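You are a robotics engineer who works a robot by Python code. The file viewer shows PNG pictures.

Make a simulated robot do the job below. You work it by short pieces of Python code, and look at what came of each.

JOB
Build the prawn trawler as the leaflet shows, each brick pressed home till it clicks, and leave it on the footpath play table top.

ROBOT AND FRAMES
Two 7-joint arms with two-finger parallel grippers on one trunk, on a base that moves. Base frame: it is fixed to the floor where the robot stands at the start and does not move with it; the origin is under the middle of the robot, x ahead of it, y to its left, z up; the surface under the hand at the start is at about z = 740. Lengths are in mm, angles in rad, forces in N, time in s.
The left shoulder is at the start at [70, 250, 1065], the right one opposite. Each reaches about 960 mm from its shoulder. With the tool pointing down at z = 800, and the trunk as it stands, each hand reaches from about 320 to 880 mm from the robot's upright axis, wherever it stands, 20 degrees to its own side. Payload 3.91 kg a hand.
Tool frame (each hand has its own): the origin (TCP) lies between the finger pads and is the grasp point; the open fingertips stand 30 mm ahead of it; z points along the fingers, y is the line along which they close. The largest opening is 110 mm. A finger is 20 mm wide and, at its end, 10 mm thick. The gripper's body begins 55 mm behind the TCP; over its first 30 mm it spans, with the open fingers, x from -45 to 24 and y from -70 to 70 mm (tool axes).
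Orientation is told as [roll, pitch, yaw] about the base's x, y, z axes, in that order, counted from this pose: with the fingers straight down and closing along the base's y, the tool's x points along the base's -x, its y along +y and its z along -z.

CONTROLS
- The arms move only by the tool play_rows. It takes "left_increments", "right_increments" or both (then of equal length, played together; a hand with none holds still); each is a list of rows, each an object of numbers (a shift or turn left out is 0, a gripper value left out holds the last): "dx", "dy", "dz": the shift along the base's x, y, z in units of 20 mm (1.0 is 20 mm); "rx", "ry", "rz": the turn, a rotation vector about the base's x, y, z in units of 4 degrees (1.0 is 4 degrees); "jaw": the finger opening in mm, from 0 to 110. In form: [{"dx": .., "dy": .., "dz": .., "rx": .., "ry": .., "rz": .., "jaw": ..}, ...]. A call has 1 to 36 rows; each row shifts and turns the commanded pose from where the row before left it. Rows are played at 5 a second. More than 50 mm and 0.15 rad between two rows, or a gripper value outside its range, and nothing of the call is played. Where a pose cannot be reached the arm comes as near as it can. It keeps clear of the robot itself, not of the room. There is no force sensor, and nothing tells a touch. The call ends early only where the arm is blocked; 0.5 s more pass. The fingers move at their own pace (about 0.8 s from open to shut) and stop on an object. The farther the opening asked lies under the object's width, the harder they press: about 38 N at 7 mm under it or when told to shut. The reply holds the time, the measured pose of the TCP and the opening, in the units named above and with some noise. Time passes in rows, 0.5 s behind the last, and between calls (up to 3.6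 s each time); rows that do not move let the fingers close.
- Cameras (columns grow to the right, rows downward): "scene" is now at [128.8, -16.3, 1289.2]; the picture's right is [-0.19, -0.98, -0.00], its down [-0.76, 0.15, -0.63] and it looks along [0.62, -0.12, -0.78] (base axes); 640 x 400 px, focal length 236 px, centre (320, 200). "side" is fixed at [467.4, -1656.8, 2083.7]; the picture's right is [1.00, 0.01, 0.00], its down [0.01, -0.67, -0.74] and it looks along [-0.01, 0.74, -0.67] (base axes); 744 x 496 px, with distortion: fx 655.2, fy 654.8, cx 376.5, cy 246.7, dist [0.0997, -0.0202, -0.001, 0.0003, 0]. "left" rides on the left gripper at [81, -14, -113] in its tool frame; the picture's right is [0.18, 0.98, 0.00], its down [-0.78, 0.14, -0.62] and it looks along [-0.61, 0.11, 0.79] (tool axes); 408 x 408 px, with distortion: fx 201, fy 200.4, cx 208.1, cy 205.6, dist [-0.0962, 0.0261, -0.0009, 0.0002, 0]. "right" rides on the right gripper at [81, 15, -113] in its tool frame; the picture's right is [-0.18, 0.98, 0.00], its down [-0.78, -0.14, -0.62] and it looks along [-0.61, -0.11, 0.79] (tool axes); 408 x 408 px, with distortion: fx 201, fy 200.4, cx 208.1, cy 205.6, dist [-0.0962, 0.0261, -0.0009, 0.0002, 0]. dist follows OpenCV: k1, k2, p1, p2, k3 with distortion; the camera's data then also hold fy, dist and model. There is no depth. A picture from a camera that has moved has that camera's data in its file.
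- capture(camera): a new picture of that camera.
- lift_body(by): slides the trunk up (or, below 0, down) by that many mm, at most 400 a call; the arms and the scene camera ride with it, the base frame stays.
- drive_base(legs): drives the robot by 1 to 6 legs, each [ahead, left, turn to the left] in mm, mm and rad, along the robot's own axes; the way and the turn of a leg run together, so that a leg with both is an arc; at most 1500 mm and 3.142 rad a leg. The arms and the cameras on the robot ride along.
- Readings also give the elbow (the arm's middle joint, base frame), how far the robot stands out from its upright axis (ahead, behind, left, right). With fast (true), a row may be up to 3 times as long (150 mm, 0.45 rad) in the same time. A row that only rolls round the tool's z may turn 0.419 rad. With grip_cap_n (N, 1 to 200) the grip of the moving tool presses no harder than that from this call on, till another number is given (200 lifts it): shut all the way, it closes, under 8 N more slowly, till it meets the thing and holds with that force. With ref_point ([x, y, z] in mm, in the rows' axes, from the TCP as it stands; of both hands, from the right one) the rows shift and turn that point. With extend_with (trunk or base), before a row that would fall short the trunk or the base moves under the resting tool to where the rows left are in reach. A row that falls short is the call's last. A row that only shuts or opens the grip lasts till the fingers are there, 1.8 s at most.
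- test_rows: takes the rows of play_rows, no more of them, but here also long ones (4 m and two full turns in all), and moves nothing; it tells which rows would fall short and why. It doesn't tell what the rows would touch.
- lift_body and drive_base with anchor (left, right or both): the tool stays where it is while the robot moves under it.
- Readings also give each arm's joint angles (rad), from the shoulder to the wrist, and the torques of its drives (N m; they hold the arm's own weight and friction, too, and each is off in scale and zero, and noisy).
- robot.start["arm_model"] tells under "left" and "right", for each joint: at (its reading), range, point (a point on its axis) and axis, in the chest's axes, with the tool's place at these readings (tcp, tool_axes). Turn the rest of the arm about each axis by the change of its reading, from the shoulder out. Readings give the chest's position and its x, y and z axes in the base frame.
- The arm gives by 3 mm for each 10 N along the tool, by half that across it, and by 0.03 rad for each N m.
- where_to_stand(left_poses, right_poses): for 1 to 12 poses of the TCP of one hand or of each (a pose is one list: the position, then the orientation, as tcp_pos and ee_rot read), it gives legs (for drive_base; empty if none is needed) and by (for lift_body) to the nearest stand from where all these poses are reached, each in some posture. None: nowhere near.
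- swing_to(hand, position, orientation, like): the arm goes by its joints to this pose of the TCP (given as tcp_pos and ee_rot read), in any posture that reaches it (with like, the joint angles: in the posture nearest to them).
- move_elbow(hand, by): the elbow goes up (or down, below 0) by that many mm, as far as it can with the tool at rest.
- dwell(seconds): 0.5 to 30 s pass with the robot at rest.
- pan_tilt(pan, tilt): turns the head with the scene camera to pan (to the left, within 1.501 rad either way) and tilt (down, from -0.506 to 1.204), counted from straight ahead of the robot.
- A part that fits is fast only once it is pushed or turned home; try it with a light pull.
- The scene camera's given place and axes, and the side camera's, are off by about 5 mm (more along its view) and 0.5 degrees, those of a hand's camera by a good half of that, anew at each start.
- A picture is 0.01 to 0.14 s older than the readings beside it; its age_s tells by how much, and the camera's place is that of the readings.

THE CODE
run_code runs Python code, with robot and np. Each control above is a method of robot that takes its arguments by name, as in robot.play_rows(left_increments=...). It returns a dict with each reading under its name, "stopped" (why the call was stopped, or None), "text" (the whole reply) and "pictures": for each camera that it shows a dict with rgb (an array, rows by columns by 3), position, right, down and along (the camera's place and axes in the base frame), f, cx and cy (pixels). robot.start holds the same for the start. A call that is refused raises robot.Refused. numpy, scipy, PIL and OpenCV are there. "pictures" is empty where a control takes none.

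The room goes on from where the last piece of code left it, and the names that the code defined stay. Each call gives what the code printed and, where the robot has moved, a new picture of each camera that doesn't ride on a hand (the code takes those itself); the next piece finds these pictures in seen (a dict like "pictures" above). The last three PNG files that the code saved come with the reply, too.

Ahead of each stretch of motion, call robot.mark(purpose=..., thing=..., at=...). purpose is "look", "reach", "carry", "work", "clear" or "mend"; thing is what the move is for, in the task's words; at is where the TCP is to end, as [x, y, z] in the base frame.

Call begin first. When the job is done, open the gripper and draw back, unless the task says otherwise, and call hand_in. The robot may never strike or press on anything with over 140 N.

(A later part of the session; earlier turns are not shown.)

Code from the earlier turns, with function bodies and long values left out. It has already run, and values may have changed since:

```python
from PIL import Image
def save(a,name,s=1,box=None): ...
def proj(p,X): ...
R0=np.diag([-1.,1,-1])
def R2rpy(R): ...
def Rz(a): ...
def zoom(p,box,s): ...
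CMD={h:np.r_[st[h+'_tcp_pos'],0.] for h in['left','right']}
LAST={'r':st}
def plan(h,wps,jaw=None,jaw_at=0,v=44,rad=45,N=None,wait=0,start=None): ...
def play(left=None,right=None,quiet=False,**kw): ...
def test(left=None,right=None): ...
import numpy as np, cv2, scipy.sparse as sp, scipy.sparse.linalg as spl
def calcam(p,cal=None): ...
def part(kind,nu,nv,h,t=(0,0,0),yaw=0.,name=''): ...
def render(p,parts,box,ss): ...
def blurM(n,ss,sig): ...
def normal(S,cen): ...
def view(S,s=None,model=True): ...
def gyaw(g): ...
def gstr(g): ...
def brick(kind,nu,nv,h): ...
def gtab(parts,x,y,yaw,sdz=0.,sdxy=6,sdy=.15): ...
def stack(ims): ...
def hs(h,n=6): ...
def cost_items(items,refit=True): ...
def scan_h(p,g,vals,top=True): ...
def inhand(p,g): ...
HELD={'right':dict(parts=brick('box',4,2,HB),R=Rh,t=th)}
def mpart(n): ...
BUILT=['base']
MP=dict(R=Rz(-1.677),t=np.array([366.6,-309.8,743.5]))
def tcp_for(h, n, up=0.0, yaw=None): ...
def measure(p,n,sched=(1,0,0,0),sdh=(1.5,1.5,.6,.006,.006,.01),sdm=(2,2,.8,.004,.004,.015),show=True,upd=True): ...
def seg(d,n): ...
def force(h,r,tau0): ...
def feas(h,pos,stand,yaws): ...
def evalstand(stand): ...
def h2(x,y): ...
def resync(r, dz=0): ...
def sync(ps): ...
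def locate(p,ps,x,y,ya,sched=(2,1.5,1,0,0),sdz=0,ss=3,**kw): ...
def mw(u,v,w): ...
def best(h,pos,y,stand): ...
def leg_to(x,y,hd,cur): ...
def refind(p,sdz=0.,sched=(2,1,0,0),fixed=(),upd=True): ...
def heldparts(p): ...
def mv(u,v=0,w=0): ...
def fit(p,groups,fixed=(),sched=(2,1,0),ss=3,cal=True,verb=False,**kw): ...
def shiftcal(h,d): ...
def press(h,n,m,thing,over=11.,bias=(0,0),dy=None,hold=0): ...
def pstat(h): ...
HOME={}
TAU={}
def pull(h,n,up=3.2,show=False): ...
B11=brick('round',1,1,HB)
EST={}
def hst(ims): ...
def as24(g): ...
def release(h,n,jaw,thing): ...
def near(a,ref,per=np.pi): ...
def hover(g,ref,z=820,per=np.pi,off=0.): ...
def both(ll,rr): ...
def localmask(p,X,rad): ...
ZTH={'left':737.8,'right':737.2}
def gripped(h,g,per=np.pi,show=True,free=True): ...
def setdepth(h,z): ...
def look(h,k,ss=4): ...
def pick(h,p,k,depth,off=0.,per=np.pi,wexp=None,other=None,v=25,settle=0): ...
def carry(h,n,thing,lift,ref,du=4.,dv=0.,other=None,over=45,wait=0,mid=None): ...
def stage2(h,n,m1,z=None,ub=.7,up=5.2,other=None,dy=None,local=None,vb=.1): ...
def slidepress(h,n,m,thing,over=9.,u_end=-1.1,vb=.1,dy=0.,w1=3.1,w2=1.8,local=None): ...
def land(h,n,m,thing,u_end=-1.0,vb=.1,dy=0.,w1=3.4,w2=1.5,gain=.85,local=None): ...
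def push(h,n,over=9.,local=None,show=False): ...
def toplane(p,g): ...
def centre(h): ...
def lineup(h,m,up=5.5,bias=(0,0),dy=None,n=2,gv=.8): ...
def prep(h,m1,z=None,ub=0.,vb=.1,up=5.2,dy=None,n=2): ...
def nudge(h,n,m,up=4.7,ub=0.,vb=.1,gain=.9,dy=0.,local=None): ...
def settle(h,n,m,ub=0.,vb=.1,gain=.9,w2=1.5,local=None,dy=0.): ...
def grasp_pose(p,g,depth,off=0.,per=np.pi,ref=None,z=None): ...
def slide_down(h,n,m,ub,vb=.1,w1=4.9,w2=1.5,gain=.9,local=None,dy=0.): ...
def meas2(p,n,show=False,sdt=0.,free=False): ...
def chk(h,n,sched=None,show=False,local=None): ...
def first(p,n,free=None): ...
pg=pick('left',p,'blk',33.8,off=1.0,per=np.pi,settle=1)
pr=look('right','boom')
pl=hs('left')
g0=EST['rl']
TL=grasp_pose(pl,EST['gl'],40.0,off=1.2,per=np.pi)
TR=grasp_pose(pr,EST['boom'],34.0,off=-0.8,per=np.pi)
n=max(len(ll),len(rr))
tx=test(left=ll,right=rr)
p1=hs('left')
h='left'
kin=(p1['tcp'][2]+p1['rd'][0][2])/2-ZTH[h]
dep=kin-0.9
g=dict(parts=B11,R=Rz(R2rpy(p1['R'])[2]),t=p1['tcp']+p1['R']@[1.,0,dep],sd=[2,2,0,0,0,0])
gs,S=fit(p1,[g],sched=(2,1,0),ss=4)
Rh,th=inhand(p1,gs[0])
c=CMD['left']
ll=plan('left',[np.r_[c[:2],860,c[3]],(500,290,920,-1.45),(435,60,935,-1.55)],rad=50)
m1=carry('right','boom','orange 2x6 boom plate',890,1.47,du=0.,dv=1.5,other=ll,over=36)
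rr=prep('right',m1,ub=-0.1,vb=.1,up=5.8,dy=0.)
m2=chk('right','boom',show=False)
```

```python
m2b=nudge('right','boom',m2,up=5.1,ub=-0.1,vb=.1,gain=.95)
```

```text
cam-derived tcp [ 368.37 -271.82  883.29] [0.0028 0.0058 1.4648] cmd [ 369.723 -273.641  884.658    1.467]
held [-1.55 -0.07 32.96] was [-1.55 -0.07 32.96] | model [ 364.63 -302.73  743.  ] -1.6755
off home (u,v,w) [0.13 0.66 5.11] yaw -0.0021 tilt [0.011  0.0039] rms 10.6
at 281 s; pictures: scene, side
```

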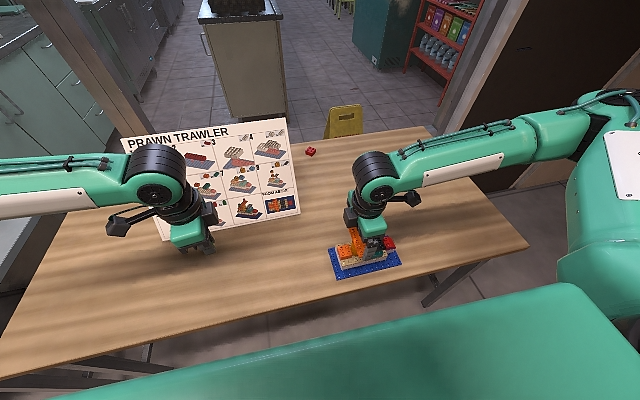

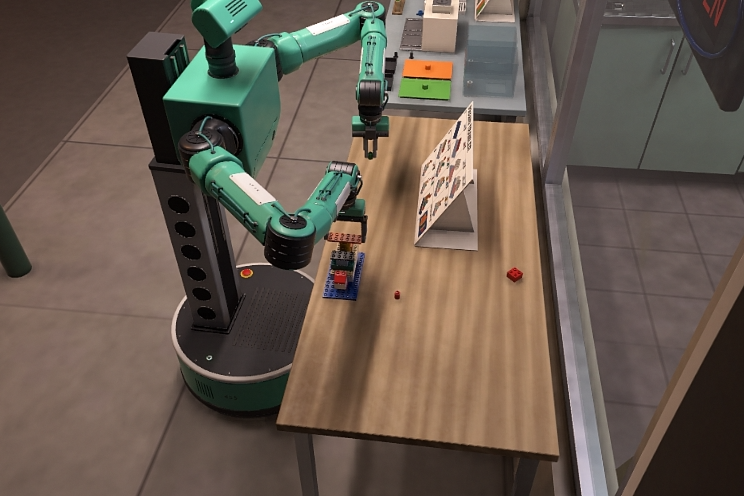

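```python
m3=slide_down('right','boom',m2b,ub=-0.05,vb=.05,w1=4.8,w2=1.8,gain=1.)
```

```text
right tcp [369.5, -273.8, 883.0] err [ 0.4 -0.4  1.7] above home 3.5 rot [0.004, 0.007, 1.465] w 94.7 F [-2.1 -0.2  7.9] t 282.0
cam-derived tcp [ 367.66 -272.53  882.46] [0.0042 0.006  1.4642] cmd [ 369.136 -273.402  881.349    1.467]
held [-1.55 -0.07 32.96] was [-1.55 -0.07 32.96] | model [ 364.29 -303.4   743.25] -1.6739
off home (u,v,w) [0.15 0.11 4.01] yaw -0.0042 tilt [0.0103 0.0034] rms 10.5
at 282 s; pictures: scene, side
```

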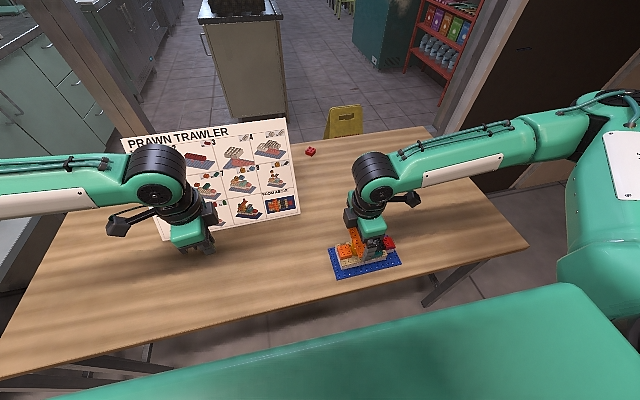

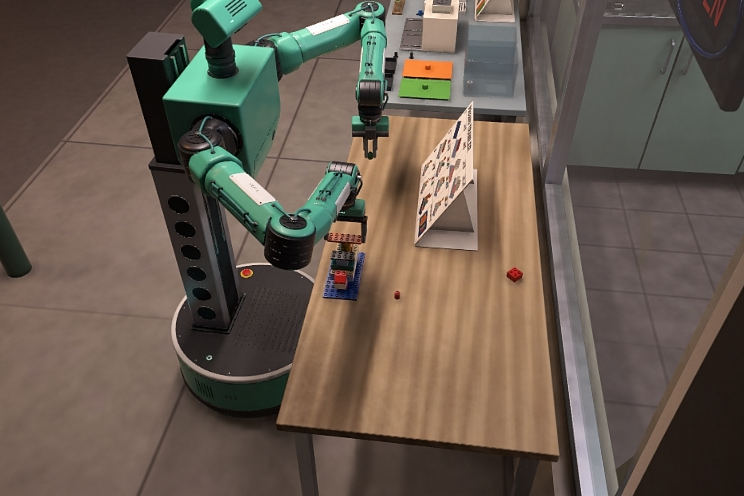

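```python
robot.mark(purpose='work',thing='orange 2x6 boom plate',at=[float(x) for x in np.r_[CMD['right'][:2],HOME['right']]])
m4=push('right','boom',over=6.5,show=True)
if m4['rel'][2]<1.2: m5=pull('right','boom',up=3.2)
```

```text
right tcp [367.2, -272.6, 879.0] err [-1.9  0.8  6. ] above home -0.5 rot [0.002, 0.011, 1.464] w 94.7 F [-1.4 -3.2 20.5] t 282.8
cam-derived tcp [ 368.03 -272.63  879.14] [-1.1000e-03  1.0900e-02  1.4651e+00] cmd [ 369.136 -273.402  873.049    1.467]
held [-1.55 -0.07 32.96] was [-1.55 -0.07 32.96] | model [ 365.14 -303.83  742.87] -1.6728
off home (u,v,w) [ 0.16 -0.02  1.11] yaw -0.0044 tilt [ 0.0068 -0.0001] rms 10.6
right tcp [368.9, -274.3, 879.6] err [-0.2 -0.9 -3.1] above home 0.1 rot [0.004, 0.003, 1.464] w 94.7 F [-0.  -1.2 -2. ] t 283.9
cam-derived tcp [ 370.57 -272.44  881.27] [0.0027 0.0023 1.4643] cmd [ 369.136 -273.402  882.749    1.467]
held [-1.52 -0.05 32.96] was [-1.55 -0.07 32.96] err [0.02 0.02 0.  ] step [-0.    0.01 -0.  ]
model t [ 367.3  -302.48  744.61] yaw -1.6740 tilt [ 0.0009 -0.0009] err [0.027 0.024 0.077 0.   ] step [-0.004  0.008 -0.012 -0.   ]
off home (u,v,w) [0.25 0.01 1.27] yaw -0.0062 tilt [0.0079 0.001 ] rms 10.2
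at 284 s; pictures: scene, side, m.png
```

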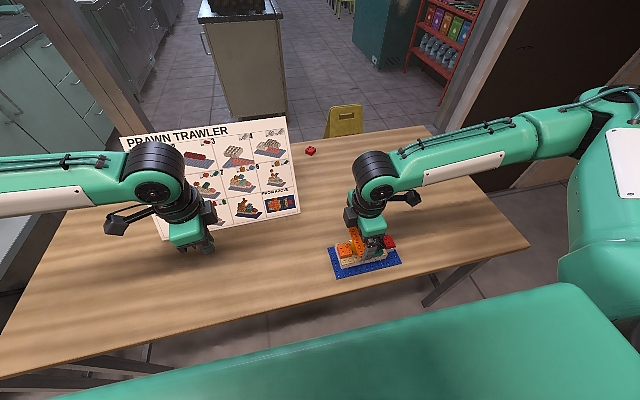

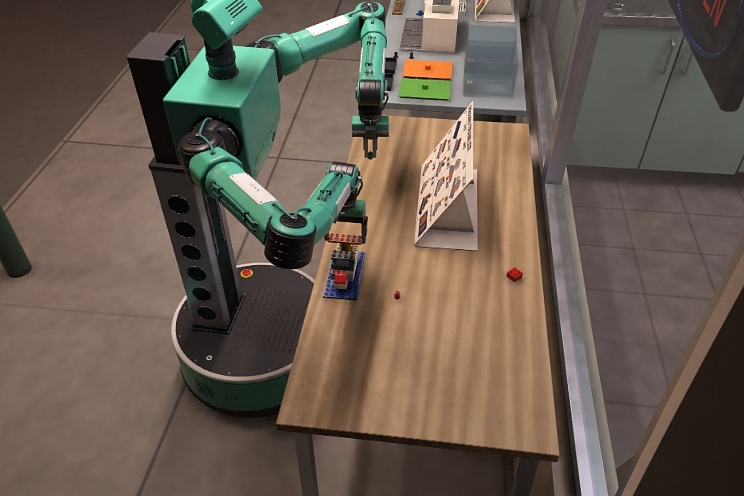

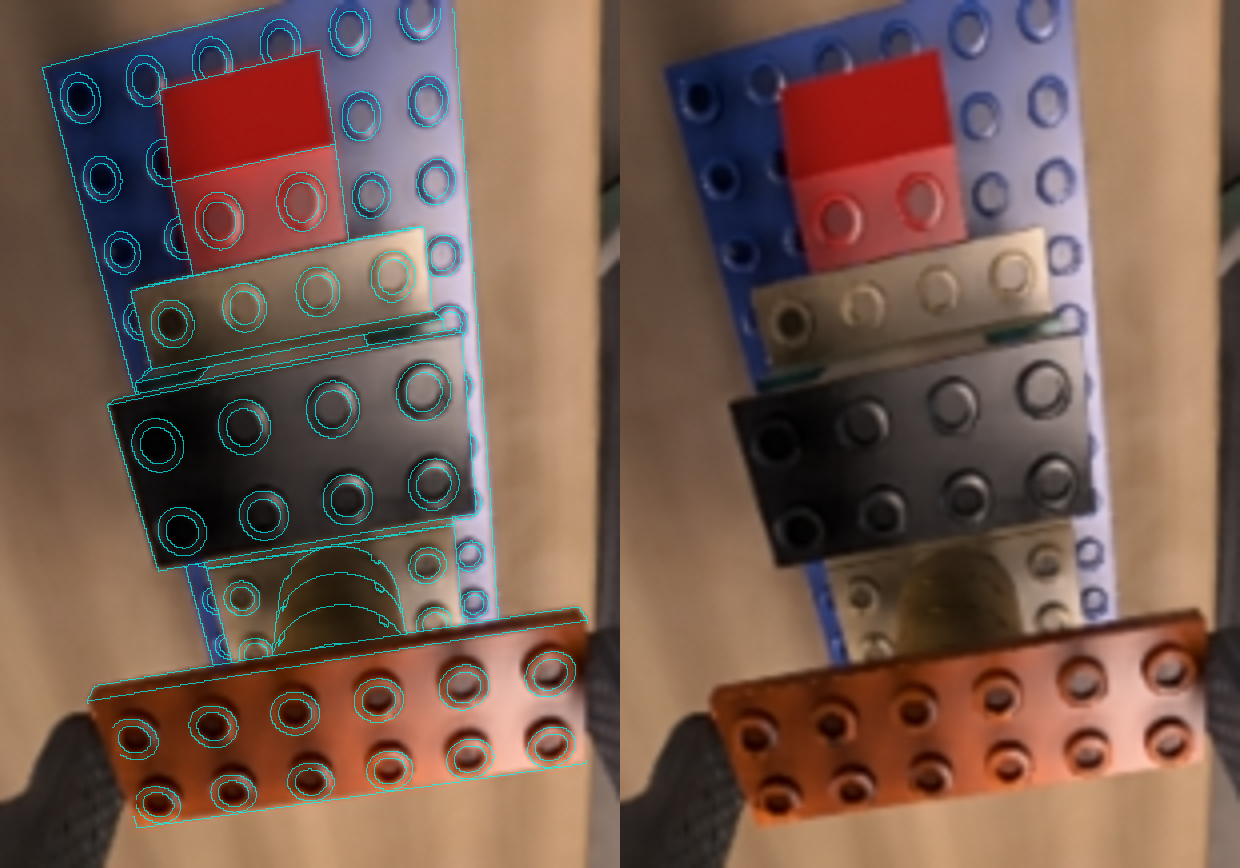

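```python
pp=hs('right',n=16)
for nm,p in(('hover',m1['p']),('land',m3['p']),('push',m4['p']),('pull',pp)):
    H=HELD['right']
    gh=dict(parts=H['parts'],R=p['R']@H['R'],t=p['tcp']+p['R']@(H['t']+[-.45,0,.8]),sd=[1,1,2,0.003,0.003,.005])
    gm=dict(parts=[mpart(k) for k in BUILT],R=MP['R'],t=MP['t'].copy(),sd=[3,3,3,.004,.004,.015])
    (gh,gm),S=fit(p,[gh,gm],sched=(2,1,0),ss=4)
    rel=gm['R'].T@(gh['t']-gm['t'])-mpart('boom')['t'];Rr=gm['R'].T@gh['R']
    print(nm,rel.round(2),'tilt',Rr[:2,2].round(4),'held',inhand(p,gh)[1].round(2),'err',gh['err'].round(3),'model z %.2f'%gm['t'][2])
# each upper part on its own
p=pp
rest=[k for k in BUILT if k not in('blk',)]
g1=dict(parts=[mpart(k) for k in rest],R=gm['R'],t=gm['t'],sd=[3,3,3,.004,.004,.015])
g2=dict(parts=[dict(mpart('blk'),t=np.zeros(3))],R=gm['R'],t=gm['t']+gm['R']@mpart('blk')['t'],sd=[1,1,2,.003,.003,.005])
(a,b,c_),S=fit(p,[g1,g2,gh],sched=(0,),ss=4)
print('blk',(a['R'].T@(b['t']-a['t'])-mpart('blk')['t']).round(2),'boom',(a['R'].T@(c_['t']-a['t'])-mpart('boom')['t']).round(2))
save(zoom(p,(140,140,290,230),9),'a.png')
```

```text
cam-derived tcp [ 370.57 -272.44  881.27] [0.0027 0.0023 1.4643] cmd [ 369.136 -273.402  882.749    1.467]
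hover [-0.05  1.58  8.14] tilt [0.0088 0.0055] held [-1.970e+00 -2.000e-02  3.376e+01] err [0.023 0.065 0.1   0.002 0.002 0.001] model z 743.49
land [-0.22  0.02  3.26] tilt [0.0079 0.0044] held [-1.95  0.   33.72] err [0.023 0.065 0.099 0.002 0.002 0.001] model z 743.25
push [-0.25 -0.07  0.31] tilt [0.0051 0.0004] held [-1.990e+00 -1.000e-02  3.379e+01] err [0.023 0.064 0.1   0.002 0.002 0.001] model z 742.86
pull [-0.24 -0.03  0.46] tilt [0.0058 0.0021] held [-2.00e+00 -2.00e-02  3.38e+01] err [0.023 0.064 0.099 0.002 0.002 0.001] model z 744.59
blk [-0.26 -0.14 -1.  ] boom [-0.45 -0.19 -0.06]
at 284 s; pictures: a.png
```

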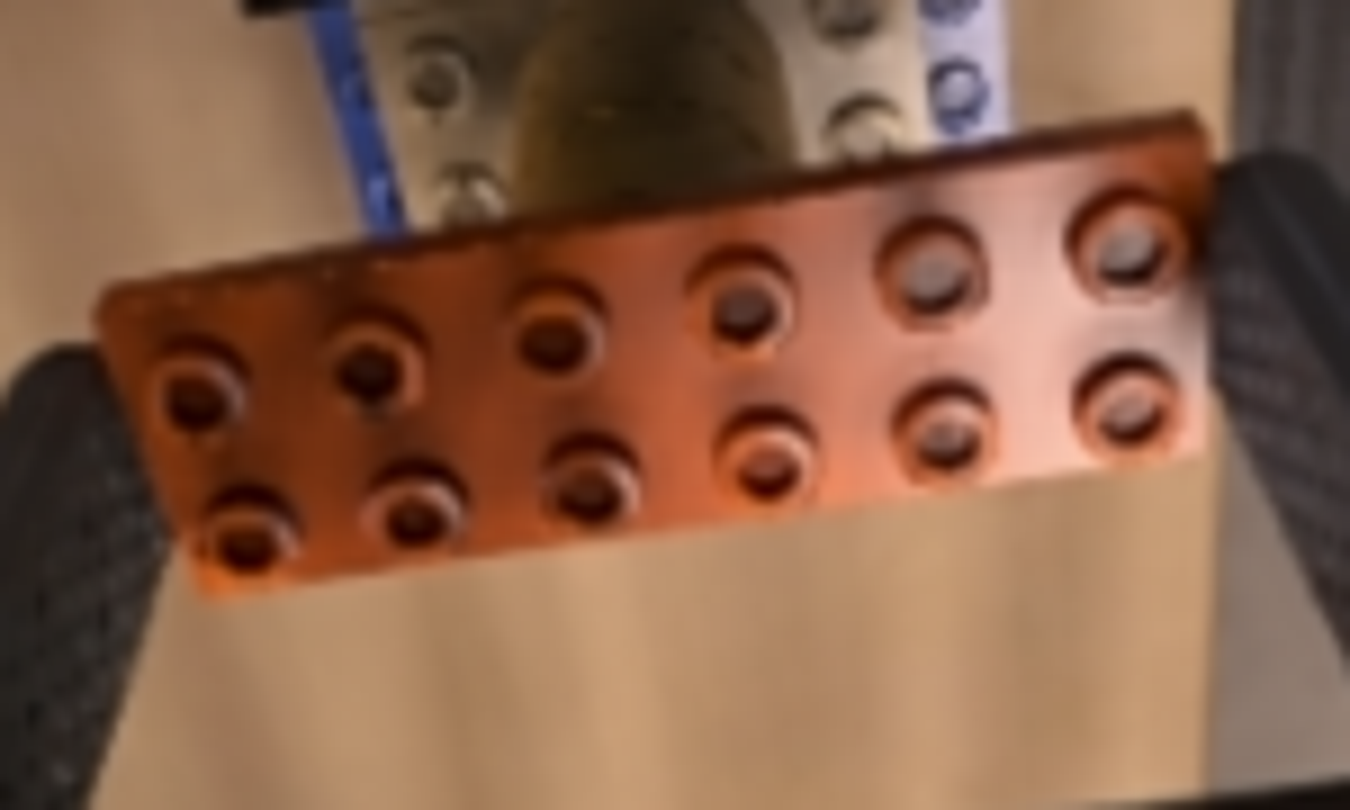

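```python
HOME['right']+=1.2
release('right','boom',110,'orange 2x6 boom plate')
MP['t'][:2]=[365.6,-303.0]
EST['rl']['R']=Rz(1.1)
c=CMD['right'];TR=hover(EST['rl'],1.1,z=820,per=np.pi,off=-0.8)
rr=plan('right',[np.r_[c[:2],935,c[3]],np.r_[TR[:2],900,TR[3]],TR],jaw=40,jaw_at=4,rad=32)
H=HELD['left'];H['R']=H['R']@Rz(-np.arctan2(*(R0@H['R'])[1::-1,0]))
T=tcp_for('left','gl',10,yaw=-1.675);print(T,TR)
c=CMD['left'];ll=plan('left',[np.r_[T[:2],945,T[3]],T],rad=32,wait=4)
print(test(left=ll,right=rr),len(ll),len(rr))
def trk(c,rows):
    o=[c[:3].copy()]
    for a in rows: o.append(o[-1]+[a.get('dx',0)*20,a.get('dy',0)*20,a.get('dz',0)*20])
    return np.array(o)
a,b=trk(CMD['left'],ll),trk(CMD['right'],rr+[{}]*(len(ll)-len(rr)))
print(np.c_[a,b[:len(a)],np.linalg.norm((a-b[:len(a)])[:,:2],axis=1)].round())
```

```text
[ 329.77105889 -260.35264664  901.40524391   -1.67395203] [ 517.53843331 -391.81725463  820.            1.1       ]
every row is in reach 15 10
[[ 435.   60.  935.  369. -273.  880.  340.]
 [ 435.   60.  935.  369. -273.  889.  340.]
 [ 435.   60.  935.  370. -274.  913.  340.]
 [ 435.   60.  935.  393. -292.  929.  355.]
 [ 435.   60.  935.  424. -317.  922.  377.]
 [ 432.   52.  935.  455. -342.  915.  394.]
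 [ 424.   27.  936.  486. -367.  907.  399.]
 [ 411.  -12.  937.  513. -388.  890.  390.]
 [ 398.  -53.  939.  518. -392.  852.  359.]
 [ 384.  -94.  940.  518. -392.  828.  326.]
 [ 371. -136.  941.  518. -392.  820.  295.]
 [ 357. -177.  942.  518. -392.  820.  268.]
 [ 344. -218.  944.  518. -392.  820.  246.]
 [ 332. -255.  935.  518. -392.  820.  231.]
 [ 330. -260.  910.  518. -392.  820.  229.]
 [ 330. -260.  901.  518. -392.  820.  229.]]
at 285 s; pictures: scene, side
```

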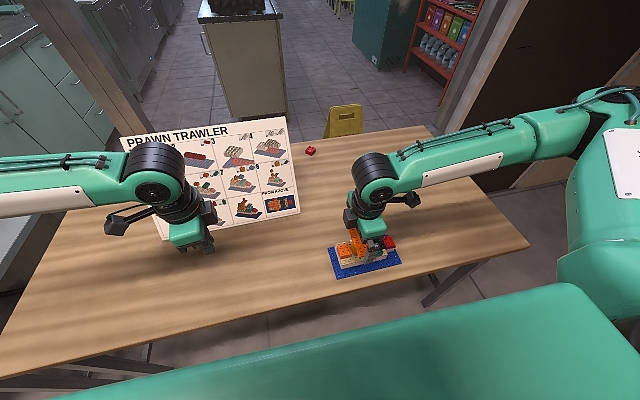

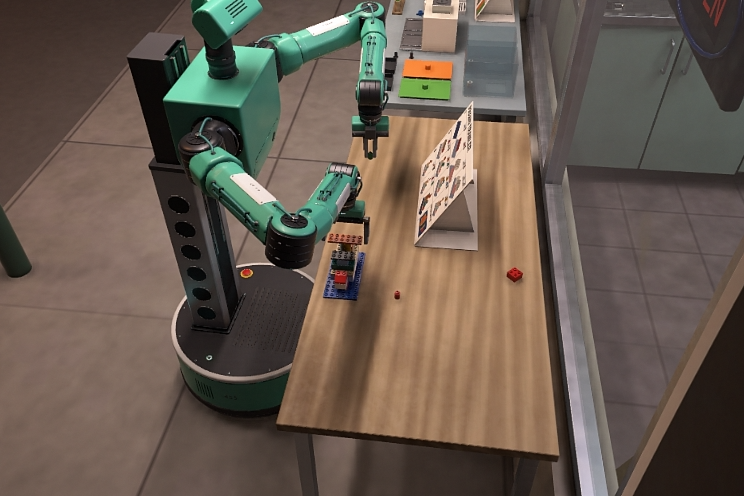

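```python
robot.mark(purpose='carry',thing='green light',at=[float(x) for x in T[:3]-[0,0,10]])
play(left=ll,right=rr)
pl=hs('left');pr=hs('right')
m1=meas2(pl,'gl',show=True,sdt=.003)
g0=EST['rl'];g,S=fit(pr,[dict(parts=g0['parts'],R=g0['R'],t=np.r_[g0['t'][:2],737.1],sd=[5,5,1,0,0,0])],sched=(3,2,1,0),ss=4);print('rl',gstr(g[0]));EST['rl']=toplane(pr,g[0]);print(EST['rl']['t']);save(view(S),'b.png')
```

```text
left tcp [332.3, -260.5, 901.3] err [ 2.5 -0.1 -0.1] rot [-0.001, -0.002, -1.674] w 14.2 q [ 1.61 -0.1  -1.73  1.82  1.56 -1.4   0.4 ] elb [ 487.   70. 1154.]
right tcp [517.6, -393.4, 817.8] err [ 0.1 -1.6 -2.2] rot [0.002, 0.009, 1.097] w 39.7 q [ 1.54  0.85 -1.89  1.8   1.47 -1.25 -0.28] elb [ 260. -632. 1129.]
t 288.6 chest [3.4, -46.7, 1144.2] base [-0.1, -46.2, -0.15] stopped None
cam-derived tcp [ 331.37 -259.66  900.69] [-0.0027 -0.0028 -1.674 ] cmd [ 329.771 -260.353  901.405   -1.674]
cam-derived tcp [ 517.07 -391.31  818.3 ] [0.0027 0.0095 1.0982] cmd [ 517.538 -391.817  820.       1.1  ]
held [ 0.24  0.14 38.81] was [1.270e+00 3.000e-02 3.881e+01] | model [ 364.94 -301.99  743.73] -1.6751
off home (u,v,w) [0.44 1.6  8.87] yaw 0.0010 tilt [-0.009   0.0007] rms 10.7
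rl t [ 517.22 -388.27  734.75] yaw 1.1000 tilt [ 0. -0.] err [0.2   0.287 0.723 0.   ] step [-0.001 -0.003  0.006  0.   ]
[ 516.49911632 -389.34640991  737.44860227]
at 289 s; pictures: scene, side, m.png, b.png
```

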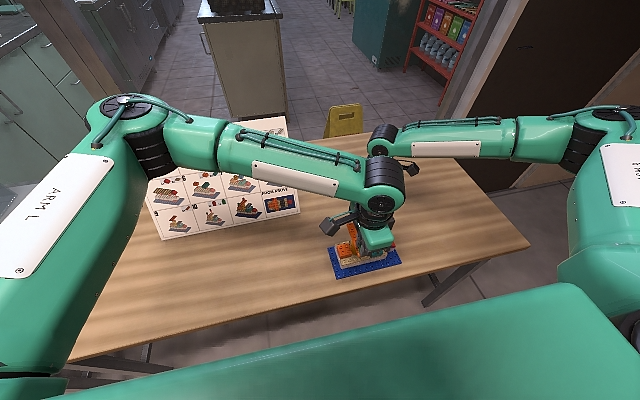

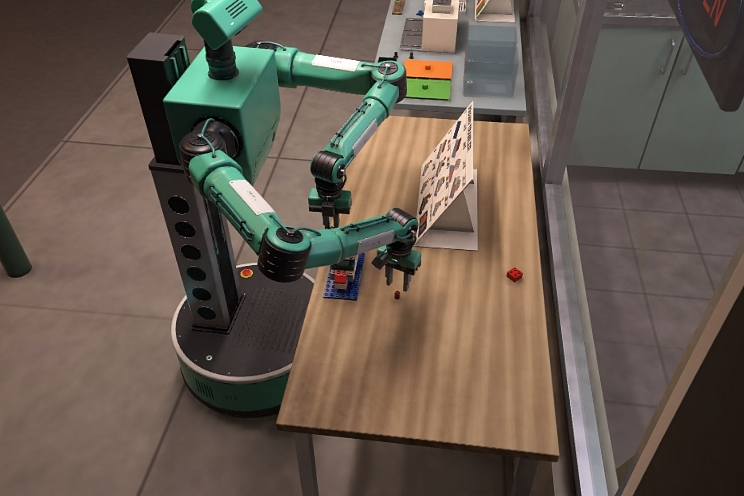

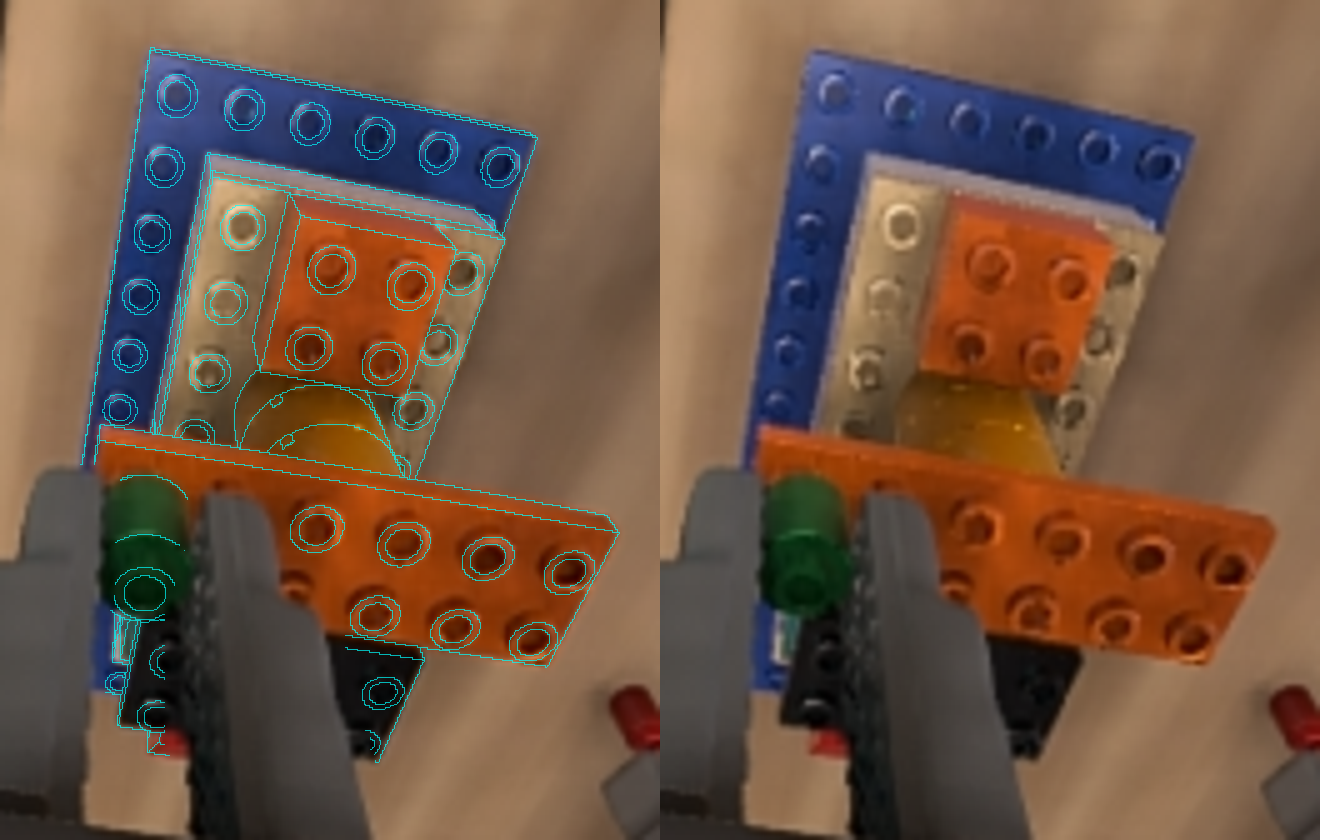

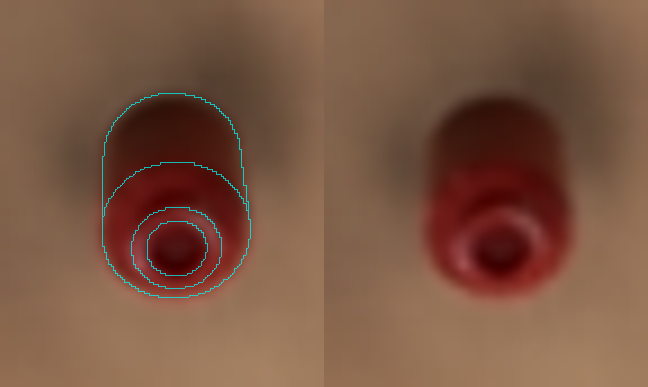

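```python
def lin(p,g=2.2):
    q=dict(p);q['img']=255*(p['img']/255)**g*2.0;return q
BLK=[part('box',2,4,6.4,(0,0,0))]
for gam in(1,1.5,2.2):
    q=lin(pg,gam) if gam>1 else pg
    gs,S=fit(q,[dict(parts=BLK,R=Rz(-1.2986),t=np.array([557.13,453.57,737.5]),sd=[3,3,3,0,0,.05])],sched=(1,0),ss=4)
    print(gam,'blk',inhand(pg,gs[0])[1].round(2))
H=HELD['left']
for gam in(1,1.5,2.2):
    q=lin(p1,gam) if gam>1 else p1
    gs,S=fit(q,[dict(parts=B11,R=p1['R']@H['R'],t=p1['tcp']+p1['R']@[.7,0.03,38.8],sd=[2,2,0,0,0,0])],sched=(1,0),ss=4)
    print(gam,'gl pick',inhand(p1,gs[0])[1].round(2),gs[0]['err'][:2])
    q=lin(pl,gam) if gam>1 else pl
    gm=dict(m1['gm'],sd=[3,3,2,.003,.003,.015])
    gs,S=fit(q,[dict(parts=B11,R=pl['R']@H['R'],t=pl['tcp']+pl['R']@[.7,0.03,38.8],sd=[2,2,0,0,0,0]),gm],sched=(1,0),ss=4)
    print(gam,'gl hover',inhand(pl,gs[0])[1].round(2),(gs[1]['R'].T@(gs[0]['t']-gs[1]['t'])-mpart('gl')['t']).round(2))
pl2=hs('left',n=20)
def big(p,box,s,g=0.6):
    im=np.clip(255*(p['img']/255)**g,0,255).astype(np.uint8)
    return np.array(Image.fromarray(im).crop(box).resize(((box[2]-box[0])*s,(box[3]-box[1])*s),Image.BICUBIC))
box=(188,156,230,202)
save(np.hstack([big(p1,box,18),big(pl2,box,18)]),'a.png')
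```

```text
1 blk [ 1.800e-01 -3.000e-02  3.484e+01]
1.5 blk [ 0.43 -0.07 34.42]
2.2 blk [ 0.96 -0.32 33.48]
1 gl pick [ 1.26 -0.24 38.8 ] [0.12609537 0.06416218]
1 gl hover [ 0.16  1.36 38.8 ] [0.49 2.75 8.89]
1.5 gl pick [ 1.19 -0.28 38.8 ] [0.11941606 0.05938748]
1.5 gl hover [ 0.15  1.45 38.8 ] [0.49 2.9  8.8 ]
2.2 gl pick [ 1.  -0.2 38.8] [0.11878359 0.05509969]
2.2 gl hover [ 0.22  1.14 38.8 ] [0.39 2.66 8.66]
cam-derived tcp [ 331.37 -259.66  900.69] [-0.0027 -0.0028 -1.674 ] cmd [ 329.771 -260.353  901.405   -1.674]
at 289 s; pictures: a.png
```

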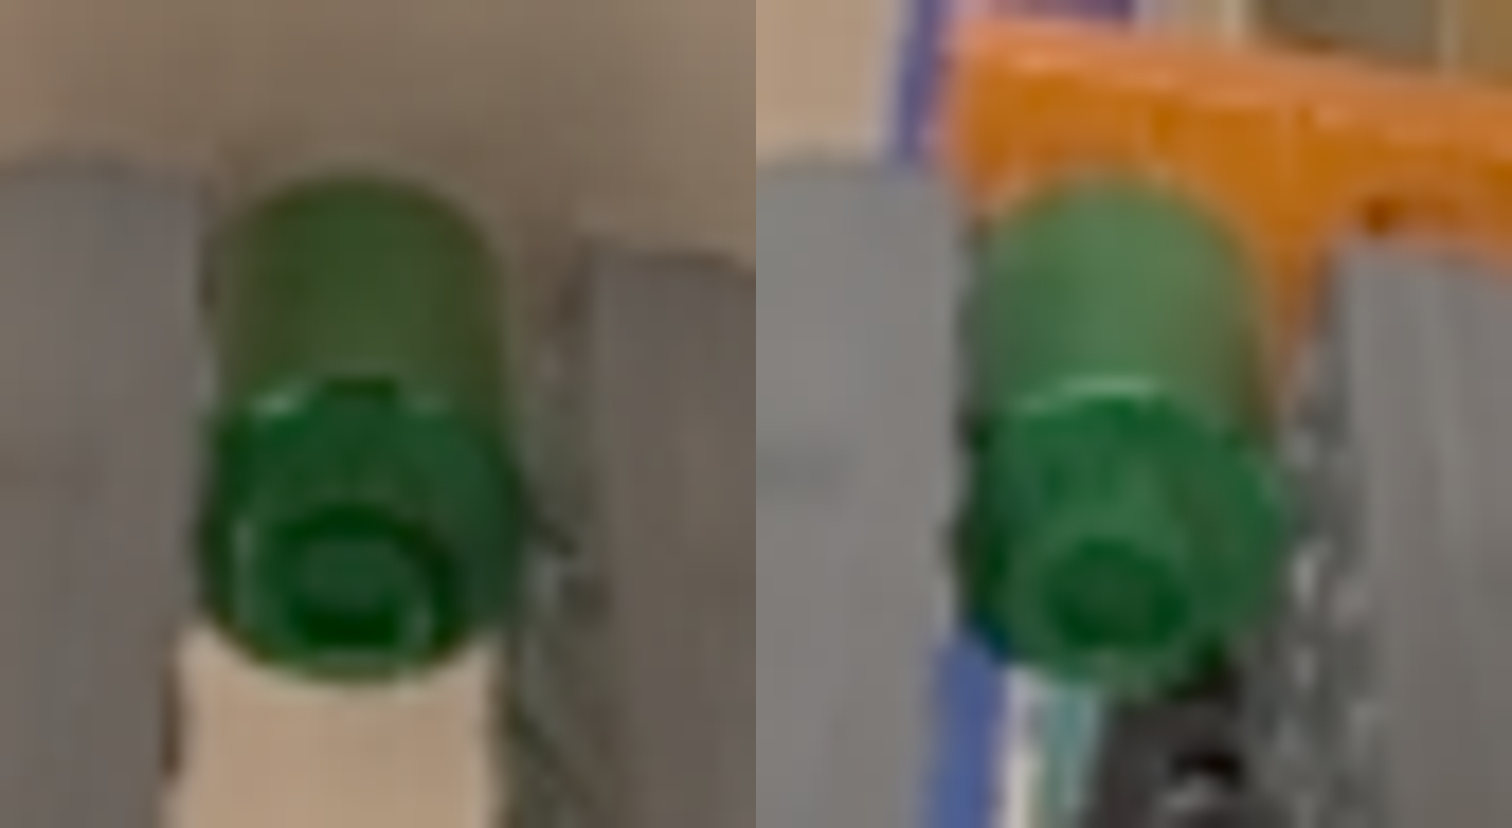

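```python
from scipy.ndimage import map_coordinates
from scipy.special import erf
from scipy.optimize import least_squares
def edge_off(p,X,Xn,L=3.5,ch=None):
    # image offset (px, along the projected direction X->Xn) of the edge near projected X
    pc=calcam(p);a=proj(pc,X);d=proj(pc,Xn)-a;sc=np.linalg.norm(d)/np.linalg.norm(Xn-X);d/=np.linalg.norm(d)
    s=np.linspace(-L,L,29);im=(p['img']/255)**2.2
    pr_=np.stack([map_coordinates(im[...,c],[a[1]+s*d[1],a[0]+s*d[0]],order=3) for c in range(3)],1)
    def res(q):
        e=.5+.5*erf((s-q[0])/q[1]);A=np.c_[1-e,e];co=np.linalg.lstsq(A,pr_,rcond=None)[0];return (A@co-pr_).ravel()
    o=least_squares(res,[0,1.]);return o.x[0],o.x[1],sc,np.sqrt(np.mean(o.fun**2))/np.ptp(pr_,axis=0).max()
def ring(p,H,t,angs,z,r=7.9):
    R=p['R']@H['R'];c=p['tcp']+p['R']@t;ex=p['R']@[1,0,0];ex=ex-R[:,2]*(ex@R[:,2]);ey=np.cross(R[:,2],ex);o=[]
    for a in angs:
        n=np.cos(a)*ex+np.sin(a)*ey;X=c+r*n+R[:,2]*z
        e,w,sc,q=edge_off(p,X,X+n*.5,L=3.);o.append((round(np.degrees(a)),round(e,2),round(w,2),round(sc,2),round(q,3)))
    return o
t=np.array([.7,.03,38.8])
for nm,p in(('pick',p1),('hover',pl2)):
    print(nm,'near bottom',ring(p,H,t,np.radians([-45,-30,-15,0,15,30,45]),0.))
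    print(nm,'far top',ring(p,H,t,np.radians([135,150,165,180,195,210,225]),19.2))
import sys
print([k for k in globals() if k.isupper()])
```

```text
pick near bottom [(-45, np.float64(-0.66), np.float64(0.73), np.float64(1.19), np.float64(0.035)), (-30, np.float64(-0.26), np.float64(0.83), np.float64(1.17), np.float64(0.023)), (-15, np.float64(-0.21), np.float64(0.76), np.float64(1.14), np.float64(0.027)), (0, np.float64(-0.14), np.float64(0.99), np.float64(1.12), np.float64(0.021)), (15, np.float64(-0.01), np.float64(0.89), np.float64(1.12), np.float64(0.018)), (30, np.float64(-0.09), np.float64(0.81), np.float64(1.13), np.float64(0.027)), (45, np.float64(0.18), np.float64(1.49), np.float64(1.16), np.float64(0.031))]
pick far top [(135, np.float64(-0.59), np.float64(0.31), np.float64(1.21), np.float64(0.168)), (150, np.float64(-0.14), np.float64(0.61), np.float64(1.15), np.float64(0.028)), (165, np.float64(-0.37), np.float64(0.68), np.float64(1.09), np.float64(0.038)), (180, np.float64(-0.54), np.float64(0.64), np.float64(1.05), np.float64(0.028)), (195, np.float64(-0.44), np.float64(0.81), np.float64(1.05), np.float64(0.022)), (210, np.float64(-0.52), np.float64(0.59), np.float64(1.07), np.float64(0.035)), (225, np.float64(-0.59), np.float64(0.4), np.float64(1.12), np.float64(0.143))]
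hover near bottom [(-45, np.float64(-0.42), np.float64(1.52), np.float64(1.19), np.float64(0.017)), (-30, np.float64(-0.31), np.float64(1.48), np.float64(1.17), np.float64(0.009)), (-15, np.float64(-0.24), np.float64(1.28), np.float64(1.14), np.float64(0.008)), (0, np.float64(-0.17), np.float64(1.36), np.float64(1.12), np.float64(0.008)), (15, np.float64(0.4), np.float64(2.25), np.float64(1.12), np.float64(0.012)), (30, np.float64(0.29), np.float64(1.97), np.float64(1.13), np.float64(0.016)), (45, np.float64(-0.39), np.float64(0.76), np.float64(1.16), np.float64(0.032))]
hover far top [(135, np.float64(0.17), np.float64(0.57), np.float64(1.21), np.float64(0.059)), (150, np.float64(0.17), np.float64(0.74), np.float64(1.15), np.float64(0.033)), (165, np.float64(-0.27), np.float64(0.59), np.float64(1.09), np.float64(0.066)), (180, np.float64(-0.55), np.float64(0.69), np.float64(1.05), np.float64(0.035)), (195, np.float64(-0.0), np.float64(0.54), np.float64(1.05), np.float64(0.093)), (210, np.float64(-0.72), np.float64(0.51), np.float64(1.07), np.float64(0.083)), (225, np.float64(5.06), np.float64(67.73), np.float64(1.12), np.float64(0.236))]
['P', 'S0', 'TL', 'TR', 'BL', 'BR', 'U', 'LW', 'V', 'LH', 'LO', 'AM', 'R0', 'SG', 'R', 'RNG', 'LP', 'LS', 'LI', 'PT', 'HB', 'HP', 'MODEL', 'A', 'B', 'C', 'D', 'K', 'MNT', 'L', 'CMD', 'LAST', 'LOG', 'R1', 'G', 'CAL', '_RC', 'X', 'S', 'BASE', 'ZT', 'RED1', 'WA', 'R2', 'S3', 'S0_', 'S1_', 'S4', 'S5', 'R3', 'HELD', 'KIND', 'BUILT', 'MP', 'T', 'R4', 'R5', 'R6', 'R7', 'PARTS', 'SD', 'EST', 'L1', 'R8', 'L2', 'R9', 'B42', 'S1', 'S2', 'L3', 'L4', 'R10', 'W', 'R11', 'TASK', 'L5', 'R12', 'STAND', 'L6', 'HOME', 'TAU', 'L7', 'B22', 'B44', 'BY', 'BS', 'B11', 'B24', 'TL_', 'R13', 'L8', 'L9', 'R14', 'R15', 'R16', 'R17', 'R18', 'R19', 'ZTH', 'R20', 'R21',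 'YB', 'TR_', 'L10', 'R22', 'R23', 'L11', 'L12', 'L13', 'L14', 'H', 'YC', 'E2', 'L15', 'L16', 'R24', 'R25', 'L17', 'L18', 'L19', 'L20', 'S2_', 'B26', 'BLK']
at 289 s; pictures: none, as the robot has not moved
```

```python
HELD['left']['t']=np.array([0.8,0.03,38.8])
def meas3(p,n,show=False,edges=False):
    h=p['h'];H=HELD[h];q=lin(p,1.8)
    gh=dict(parts=H['parts'],R=p['R']@H['R'],t=p['tcp']+p['R']@H['t'],sd=[0]*6)
    gm=dict(parts=[mpart(k) for k in BUILT],R=MP['R'],t=MP['t'],sd=[3,3,2,0,0,.015])
    (gh,gm),S=fit(p,[gh,gm],sched=(2,1),ss=3)
    gm['sd']=[3,3,2,.004,.004,.015]
    (gh,gm),S=fit(q,[gh,gm],sched=(0,),ss=3)
    rel0=gm['R'].T@(gh['t']-gm['t'])-mpart(n)['t']
    bm=mpart('boom')
    gb=dict(parts=[dict(bm,t=np.zeros(3))],R=gm['R'],t=gm['t']+gm['R']@bm['t'],sd=[.3,.3,.15,.003,.003,.003])
    g0=dict(gm,parts=[mpart(k) for k in BUILT if k!='boom'],sd=[.3,.3,.3,.001,.001,.002])
    (gh,g0,gb),S=fit(q,[gh,g0,gb],sched=(0,),ss=3)
    rel=gb['R'].T@(gh['t']-gb['t'])+bm['t']-mpart(n)['t']
    print('rel to model',rel0.round(2),'rel to boom',rel.round(2),'| boom in model',(g0['R'].T@(gb['t']-g0['t'])-bm['t']).round(2),'tilt',(g0['R'].T@gb['R'])[:2,2].round(4),'| model',g0['t'].round(2),'%.4f'%gyaw(g0),g0['R'][:2,2].round(4))
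    if show: S['p']=calcam(p);save(view(S),'m.png')
    return dict(rel=rel,rel0=rel0,dy=0.,gm=gm,gh=gh,gb=gb,S=S,p=p)
m1=meas3(pl2,'gl',show=True)
gb=m1['gb']
def be(p,gb,X,n):
    X=gb['t']+gb['R']@X;e,w,sc,q=edge_off(p,X,X+gb['R']@n*.5,L=2.5);return '%.2f(%.2f,%.2f)'%(e,w,q)
print('near bottom',[be(pl2,gb,np.array([-15.9,v,0]),np.array([-1.,0,0])) for v in(-44,-40,-36,-30,-24,-18,25,32,40)])
print('far top',[be(pl2,gb,np.array([15.9,v,6.4]),np.array([1.,0,0])) for v in(2,16,32,46)])
print('stbd end',[be(pl2,gb,np.array([u,-47.9,6.4]),np.array([0,-1.,0])) for u in(-15,-14,-13)])
print('port end',[be(pl2,gb,np.array([u,47.9,6.4]),np.array([0,1.,0])) for u in(-14,0,14)])
```

```text
rel to model [-0.11  1.57  8.7 ] rel to boom [-0.3   1.48  8.74] | boom in model [0.27 0.1  0.27] tilt [0.004  0.0001] | model [ 364.96 -302.1   743.71] -1.6746 [ 0.0042 -0.0044]
near bottom ['-0.23(0.99,0.02)', '-0.18(1.08,0.01)', '0.19(2.02,0.01)', '-0.04(0.83,0.02)', '-0.21(1.25,0.02)', '-0.14(1.14,0.01)', '-0.52(2.71,0.02)', '-0.14(1.80,0.01)', '-0.09(1.47,0.12)']
far top ['-0.64(0.75,0.06)', '-0.46(0.88,0.01)', '-0.13(1.07,0.13)', '0.22(0.25,0.17)']
stbd end ['-0.60(0.92,0.05)', '-0.53(0.98,0.05)', '-0.44(0.94,0.06)']
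port end ['0.02(0.67,0.07)', '0.08(0.70,0.06)', '-53.69(10.49,0.10)']
at 289 s; pictures: m.png
```

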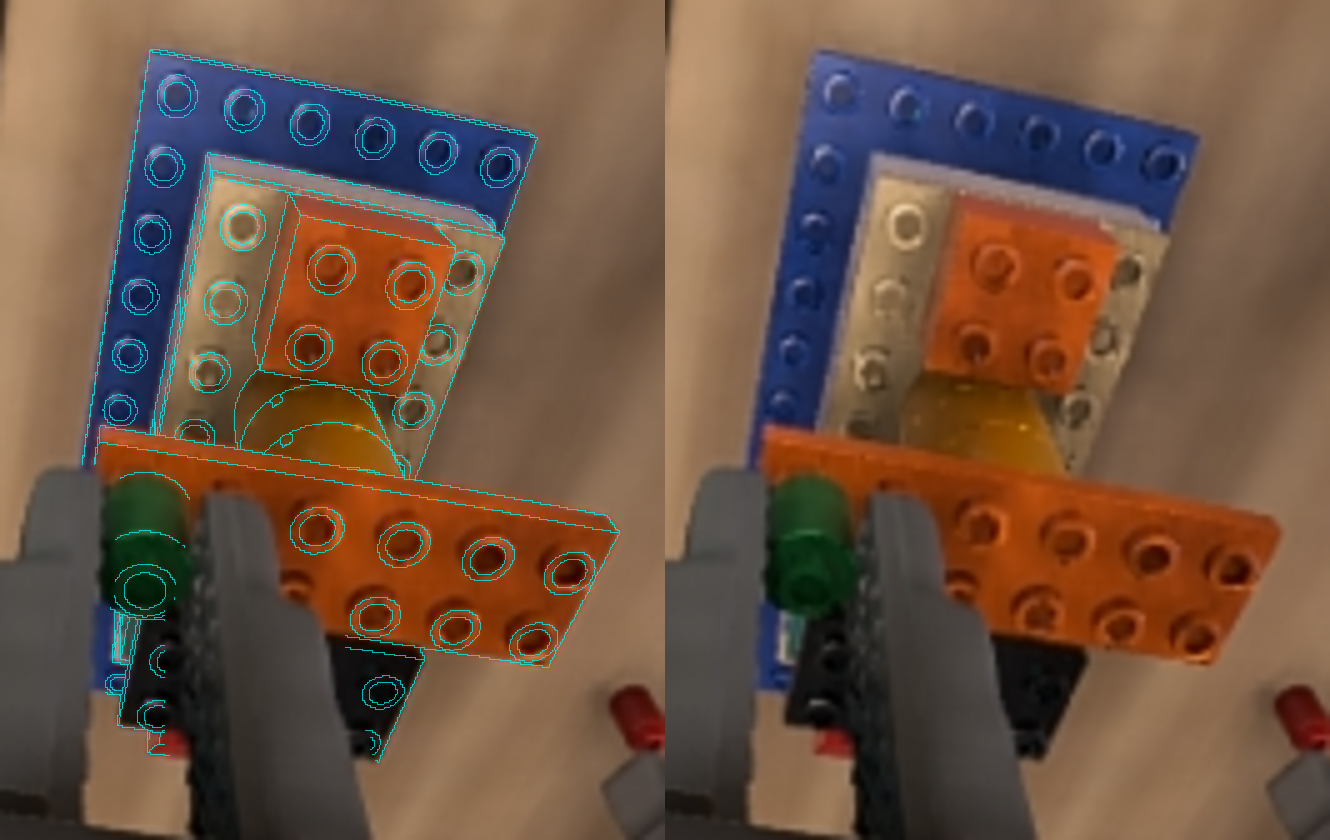

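```python
MP['t'][:2]=m1['gm']['t'][:2];MP['R']=Rz(gyaw(m1['gm']))
TR=grasp_pose(pr,EST['rl'],41.2,off=-0.8,per=np.pi);print(TR)
TAU['right']=np.array(LAST['r']['right_joint torques']);HOME['right']=TR[2]
rel=m1['rel0'];ll=seg(mv(0-rel[0],(0.2-rel[1])*.85,5.6-rel[2]),2)
rr=plan('right',[TR],v=25)+[dict(dx=0.),dict(jaw=0.)]
robot.mark(purpose='reach',thing='red light',at=[float(x) for x in TR[:3]])
play(left=[dict(dx=0.)]*(len(rr)-4)+ll,right=rr,quiet=True);pstat('right')
TAU['left']=np.array(LAST['r']['left_joint torques'])
p2=hs('right',n=16);m2=meas3(hs('left',n=10),'gl')
h='right';kin=(p2['tcp'][2]+p2['rd'][0][2])/2-ZTH[h];print('kin',kin,'cmd depth',CMD[h][2]-ZTH[h])
g=dict(parts=B11,R=Rz(R2rpy(p2['R'])[2]),t=p2['tcp']+p2['R']@[-1.,0,kin],sd=[2,2,0,0,0,0])
gs,S=fit(lin(p2),[g],sched=(2,1,0),ss=4);Rh,th=inhand(p2,gs[0]);print('rl in hand',th,S['rms']);save(view(S),'a.png')
HELD['right']=dict(parts=B11,R=Rh,t=th,per=np.pi/2,pic=p2,kin=kin,z_pick=th[2]);centre('right')
```

```text
[ 516.40051348 -391.10352248  778.4           1.1       ]
right tcp [516.0, -390.8, 775.2] err [-0.4  0.3 -3.2] above home -3.2 rot [0.002, 0.009, 1.097] w 14.5 F [ 1.1  1.3 -1.5] t 290.3
cam-derived tcp [ 516.16 -390.14  775.42] [0.0017 0.0094 1.0985] cmd [ 516.401 -391.104  778.4      1.1  ]
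cam-derived tcp [ 330.34 -260.41  897.46] [-4.0000e-04 -2.1000e-03 -1.6741e+00] cmd [ 328.602 -260.345  898.308   -1.674]
rel to model [0.18 0.71 5.41] rel to boom [-0.04  0.63  5.44] | boom in model [0.35 0.04 0.44] tilt [0.0042 0.0007] | model [ 365.18 -302.85  743.74] -1.6755 [ 0.002  -0.0027]
kin 38.11068593331197 cmd depth 41.200000000000045
rl in hand [-0.4626159   0.31779792 38.11627652] 4.355878705833975
at 290 s; pictures: scene, side, a.png
```

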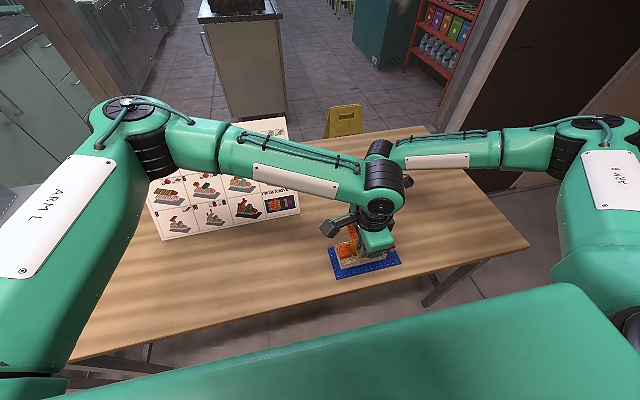

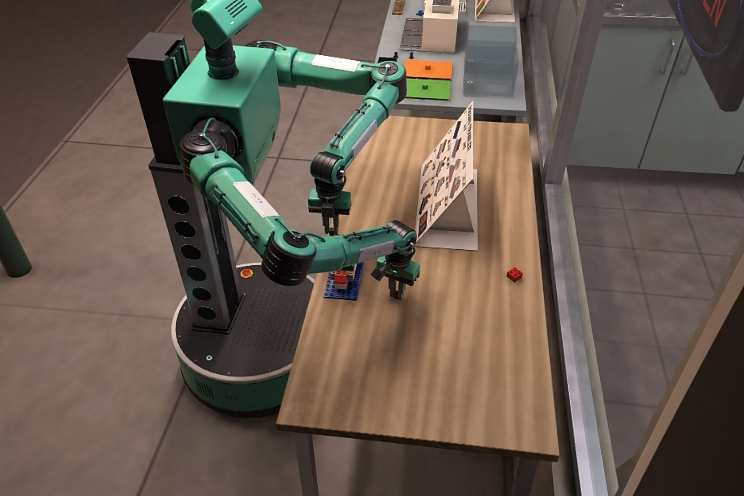

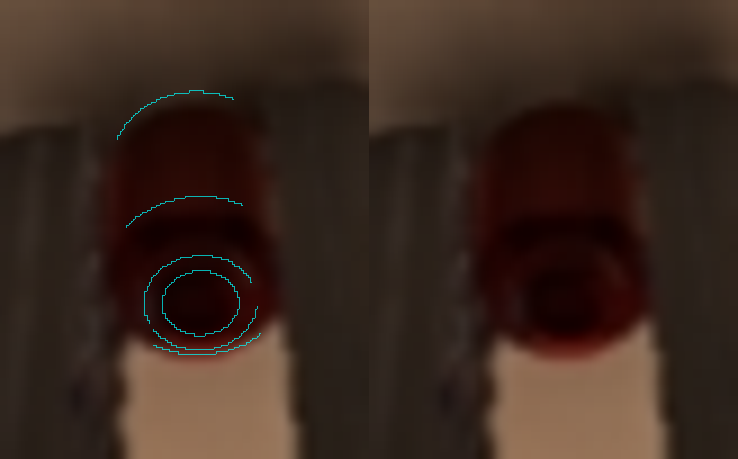

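```python
def land(h,n,m,ub,vb,w1=4.8,w2=2.2):
    rel=m['rel0'];HOME[h]=CMD[h][2]-rel[2]
    play(**{h:seg(mv(ub-rel[0],vb-rel[1],w1-rel[2]),1)+[dict(dx=0.)]+seg([0,0,w2-w1,0],2)},quiet=True);pstat(h)
    return meas3(hs(h,n=10),n)
robot.mark(purpose='work',thing='green light',at=[float(x) for x in CMD['left'][:3]-[0,0,5.4]])
m3=land('left','gl',m2,0.0,0.2)
```

```text
left tcp [329.3, -260.1, 895.8] err [1.2 0.  0.7] above home 2.9 rot [0.001, -0.004, -1.674] w 14.2 F [-1.1 -0.2  4.5] t 291.3
cam-derived tcp [ 327.62 -260.81  895.86] [ 0.     -0.002  -1.6748] cmd [ 328.115 -260.116  895.102   -1.674]
rel to model [ 0.25 -0.53  3.64] rel to boom [ 0.25 -0.53  3.86] | boom in model [ 0.14 -0.13  0.78] tilt [ 0.0026 -0.0076] | model [ 364.1  -303.55  743.8 ] -1.6752 [-0.0003 -0.0029]
at 291 s; pictures: scene, side
```

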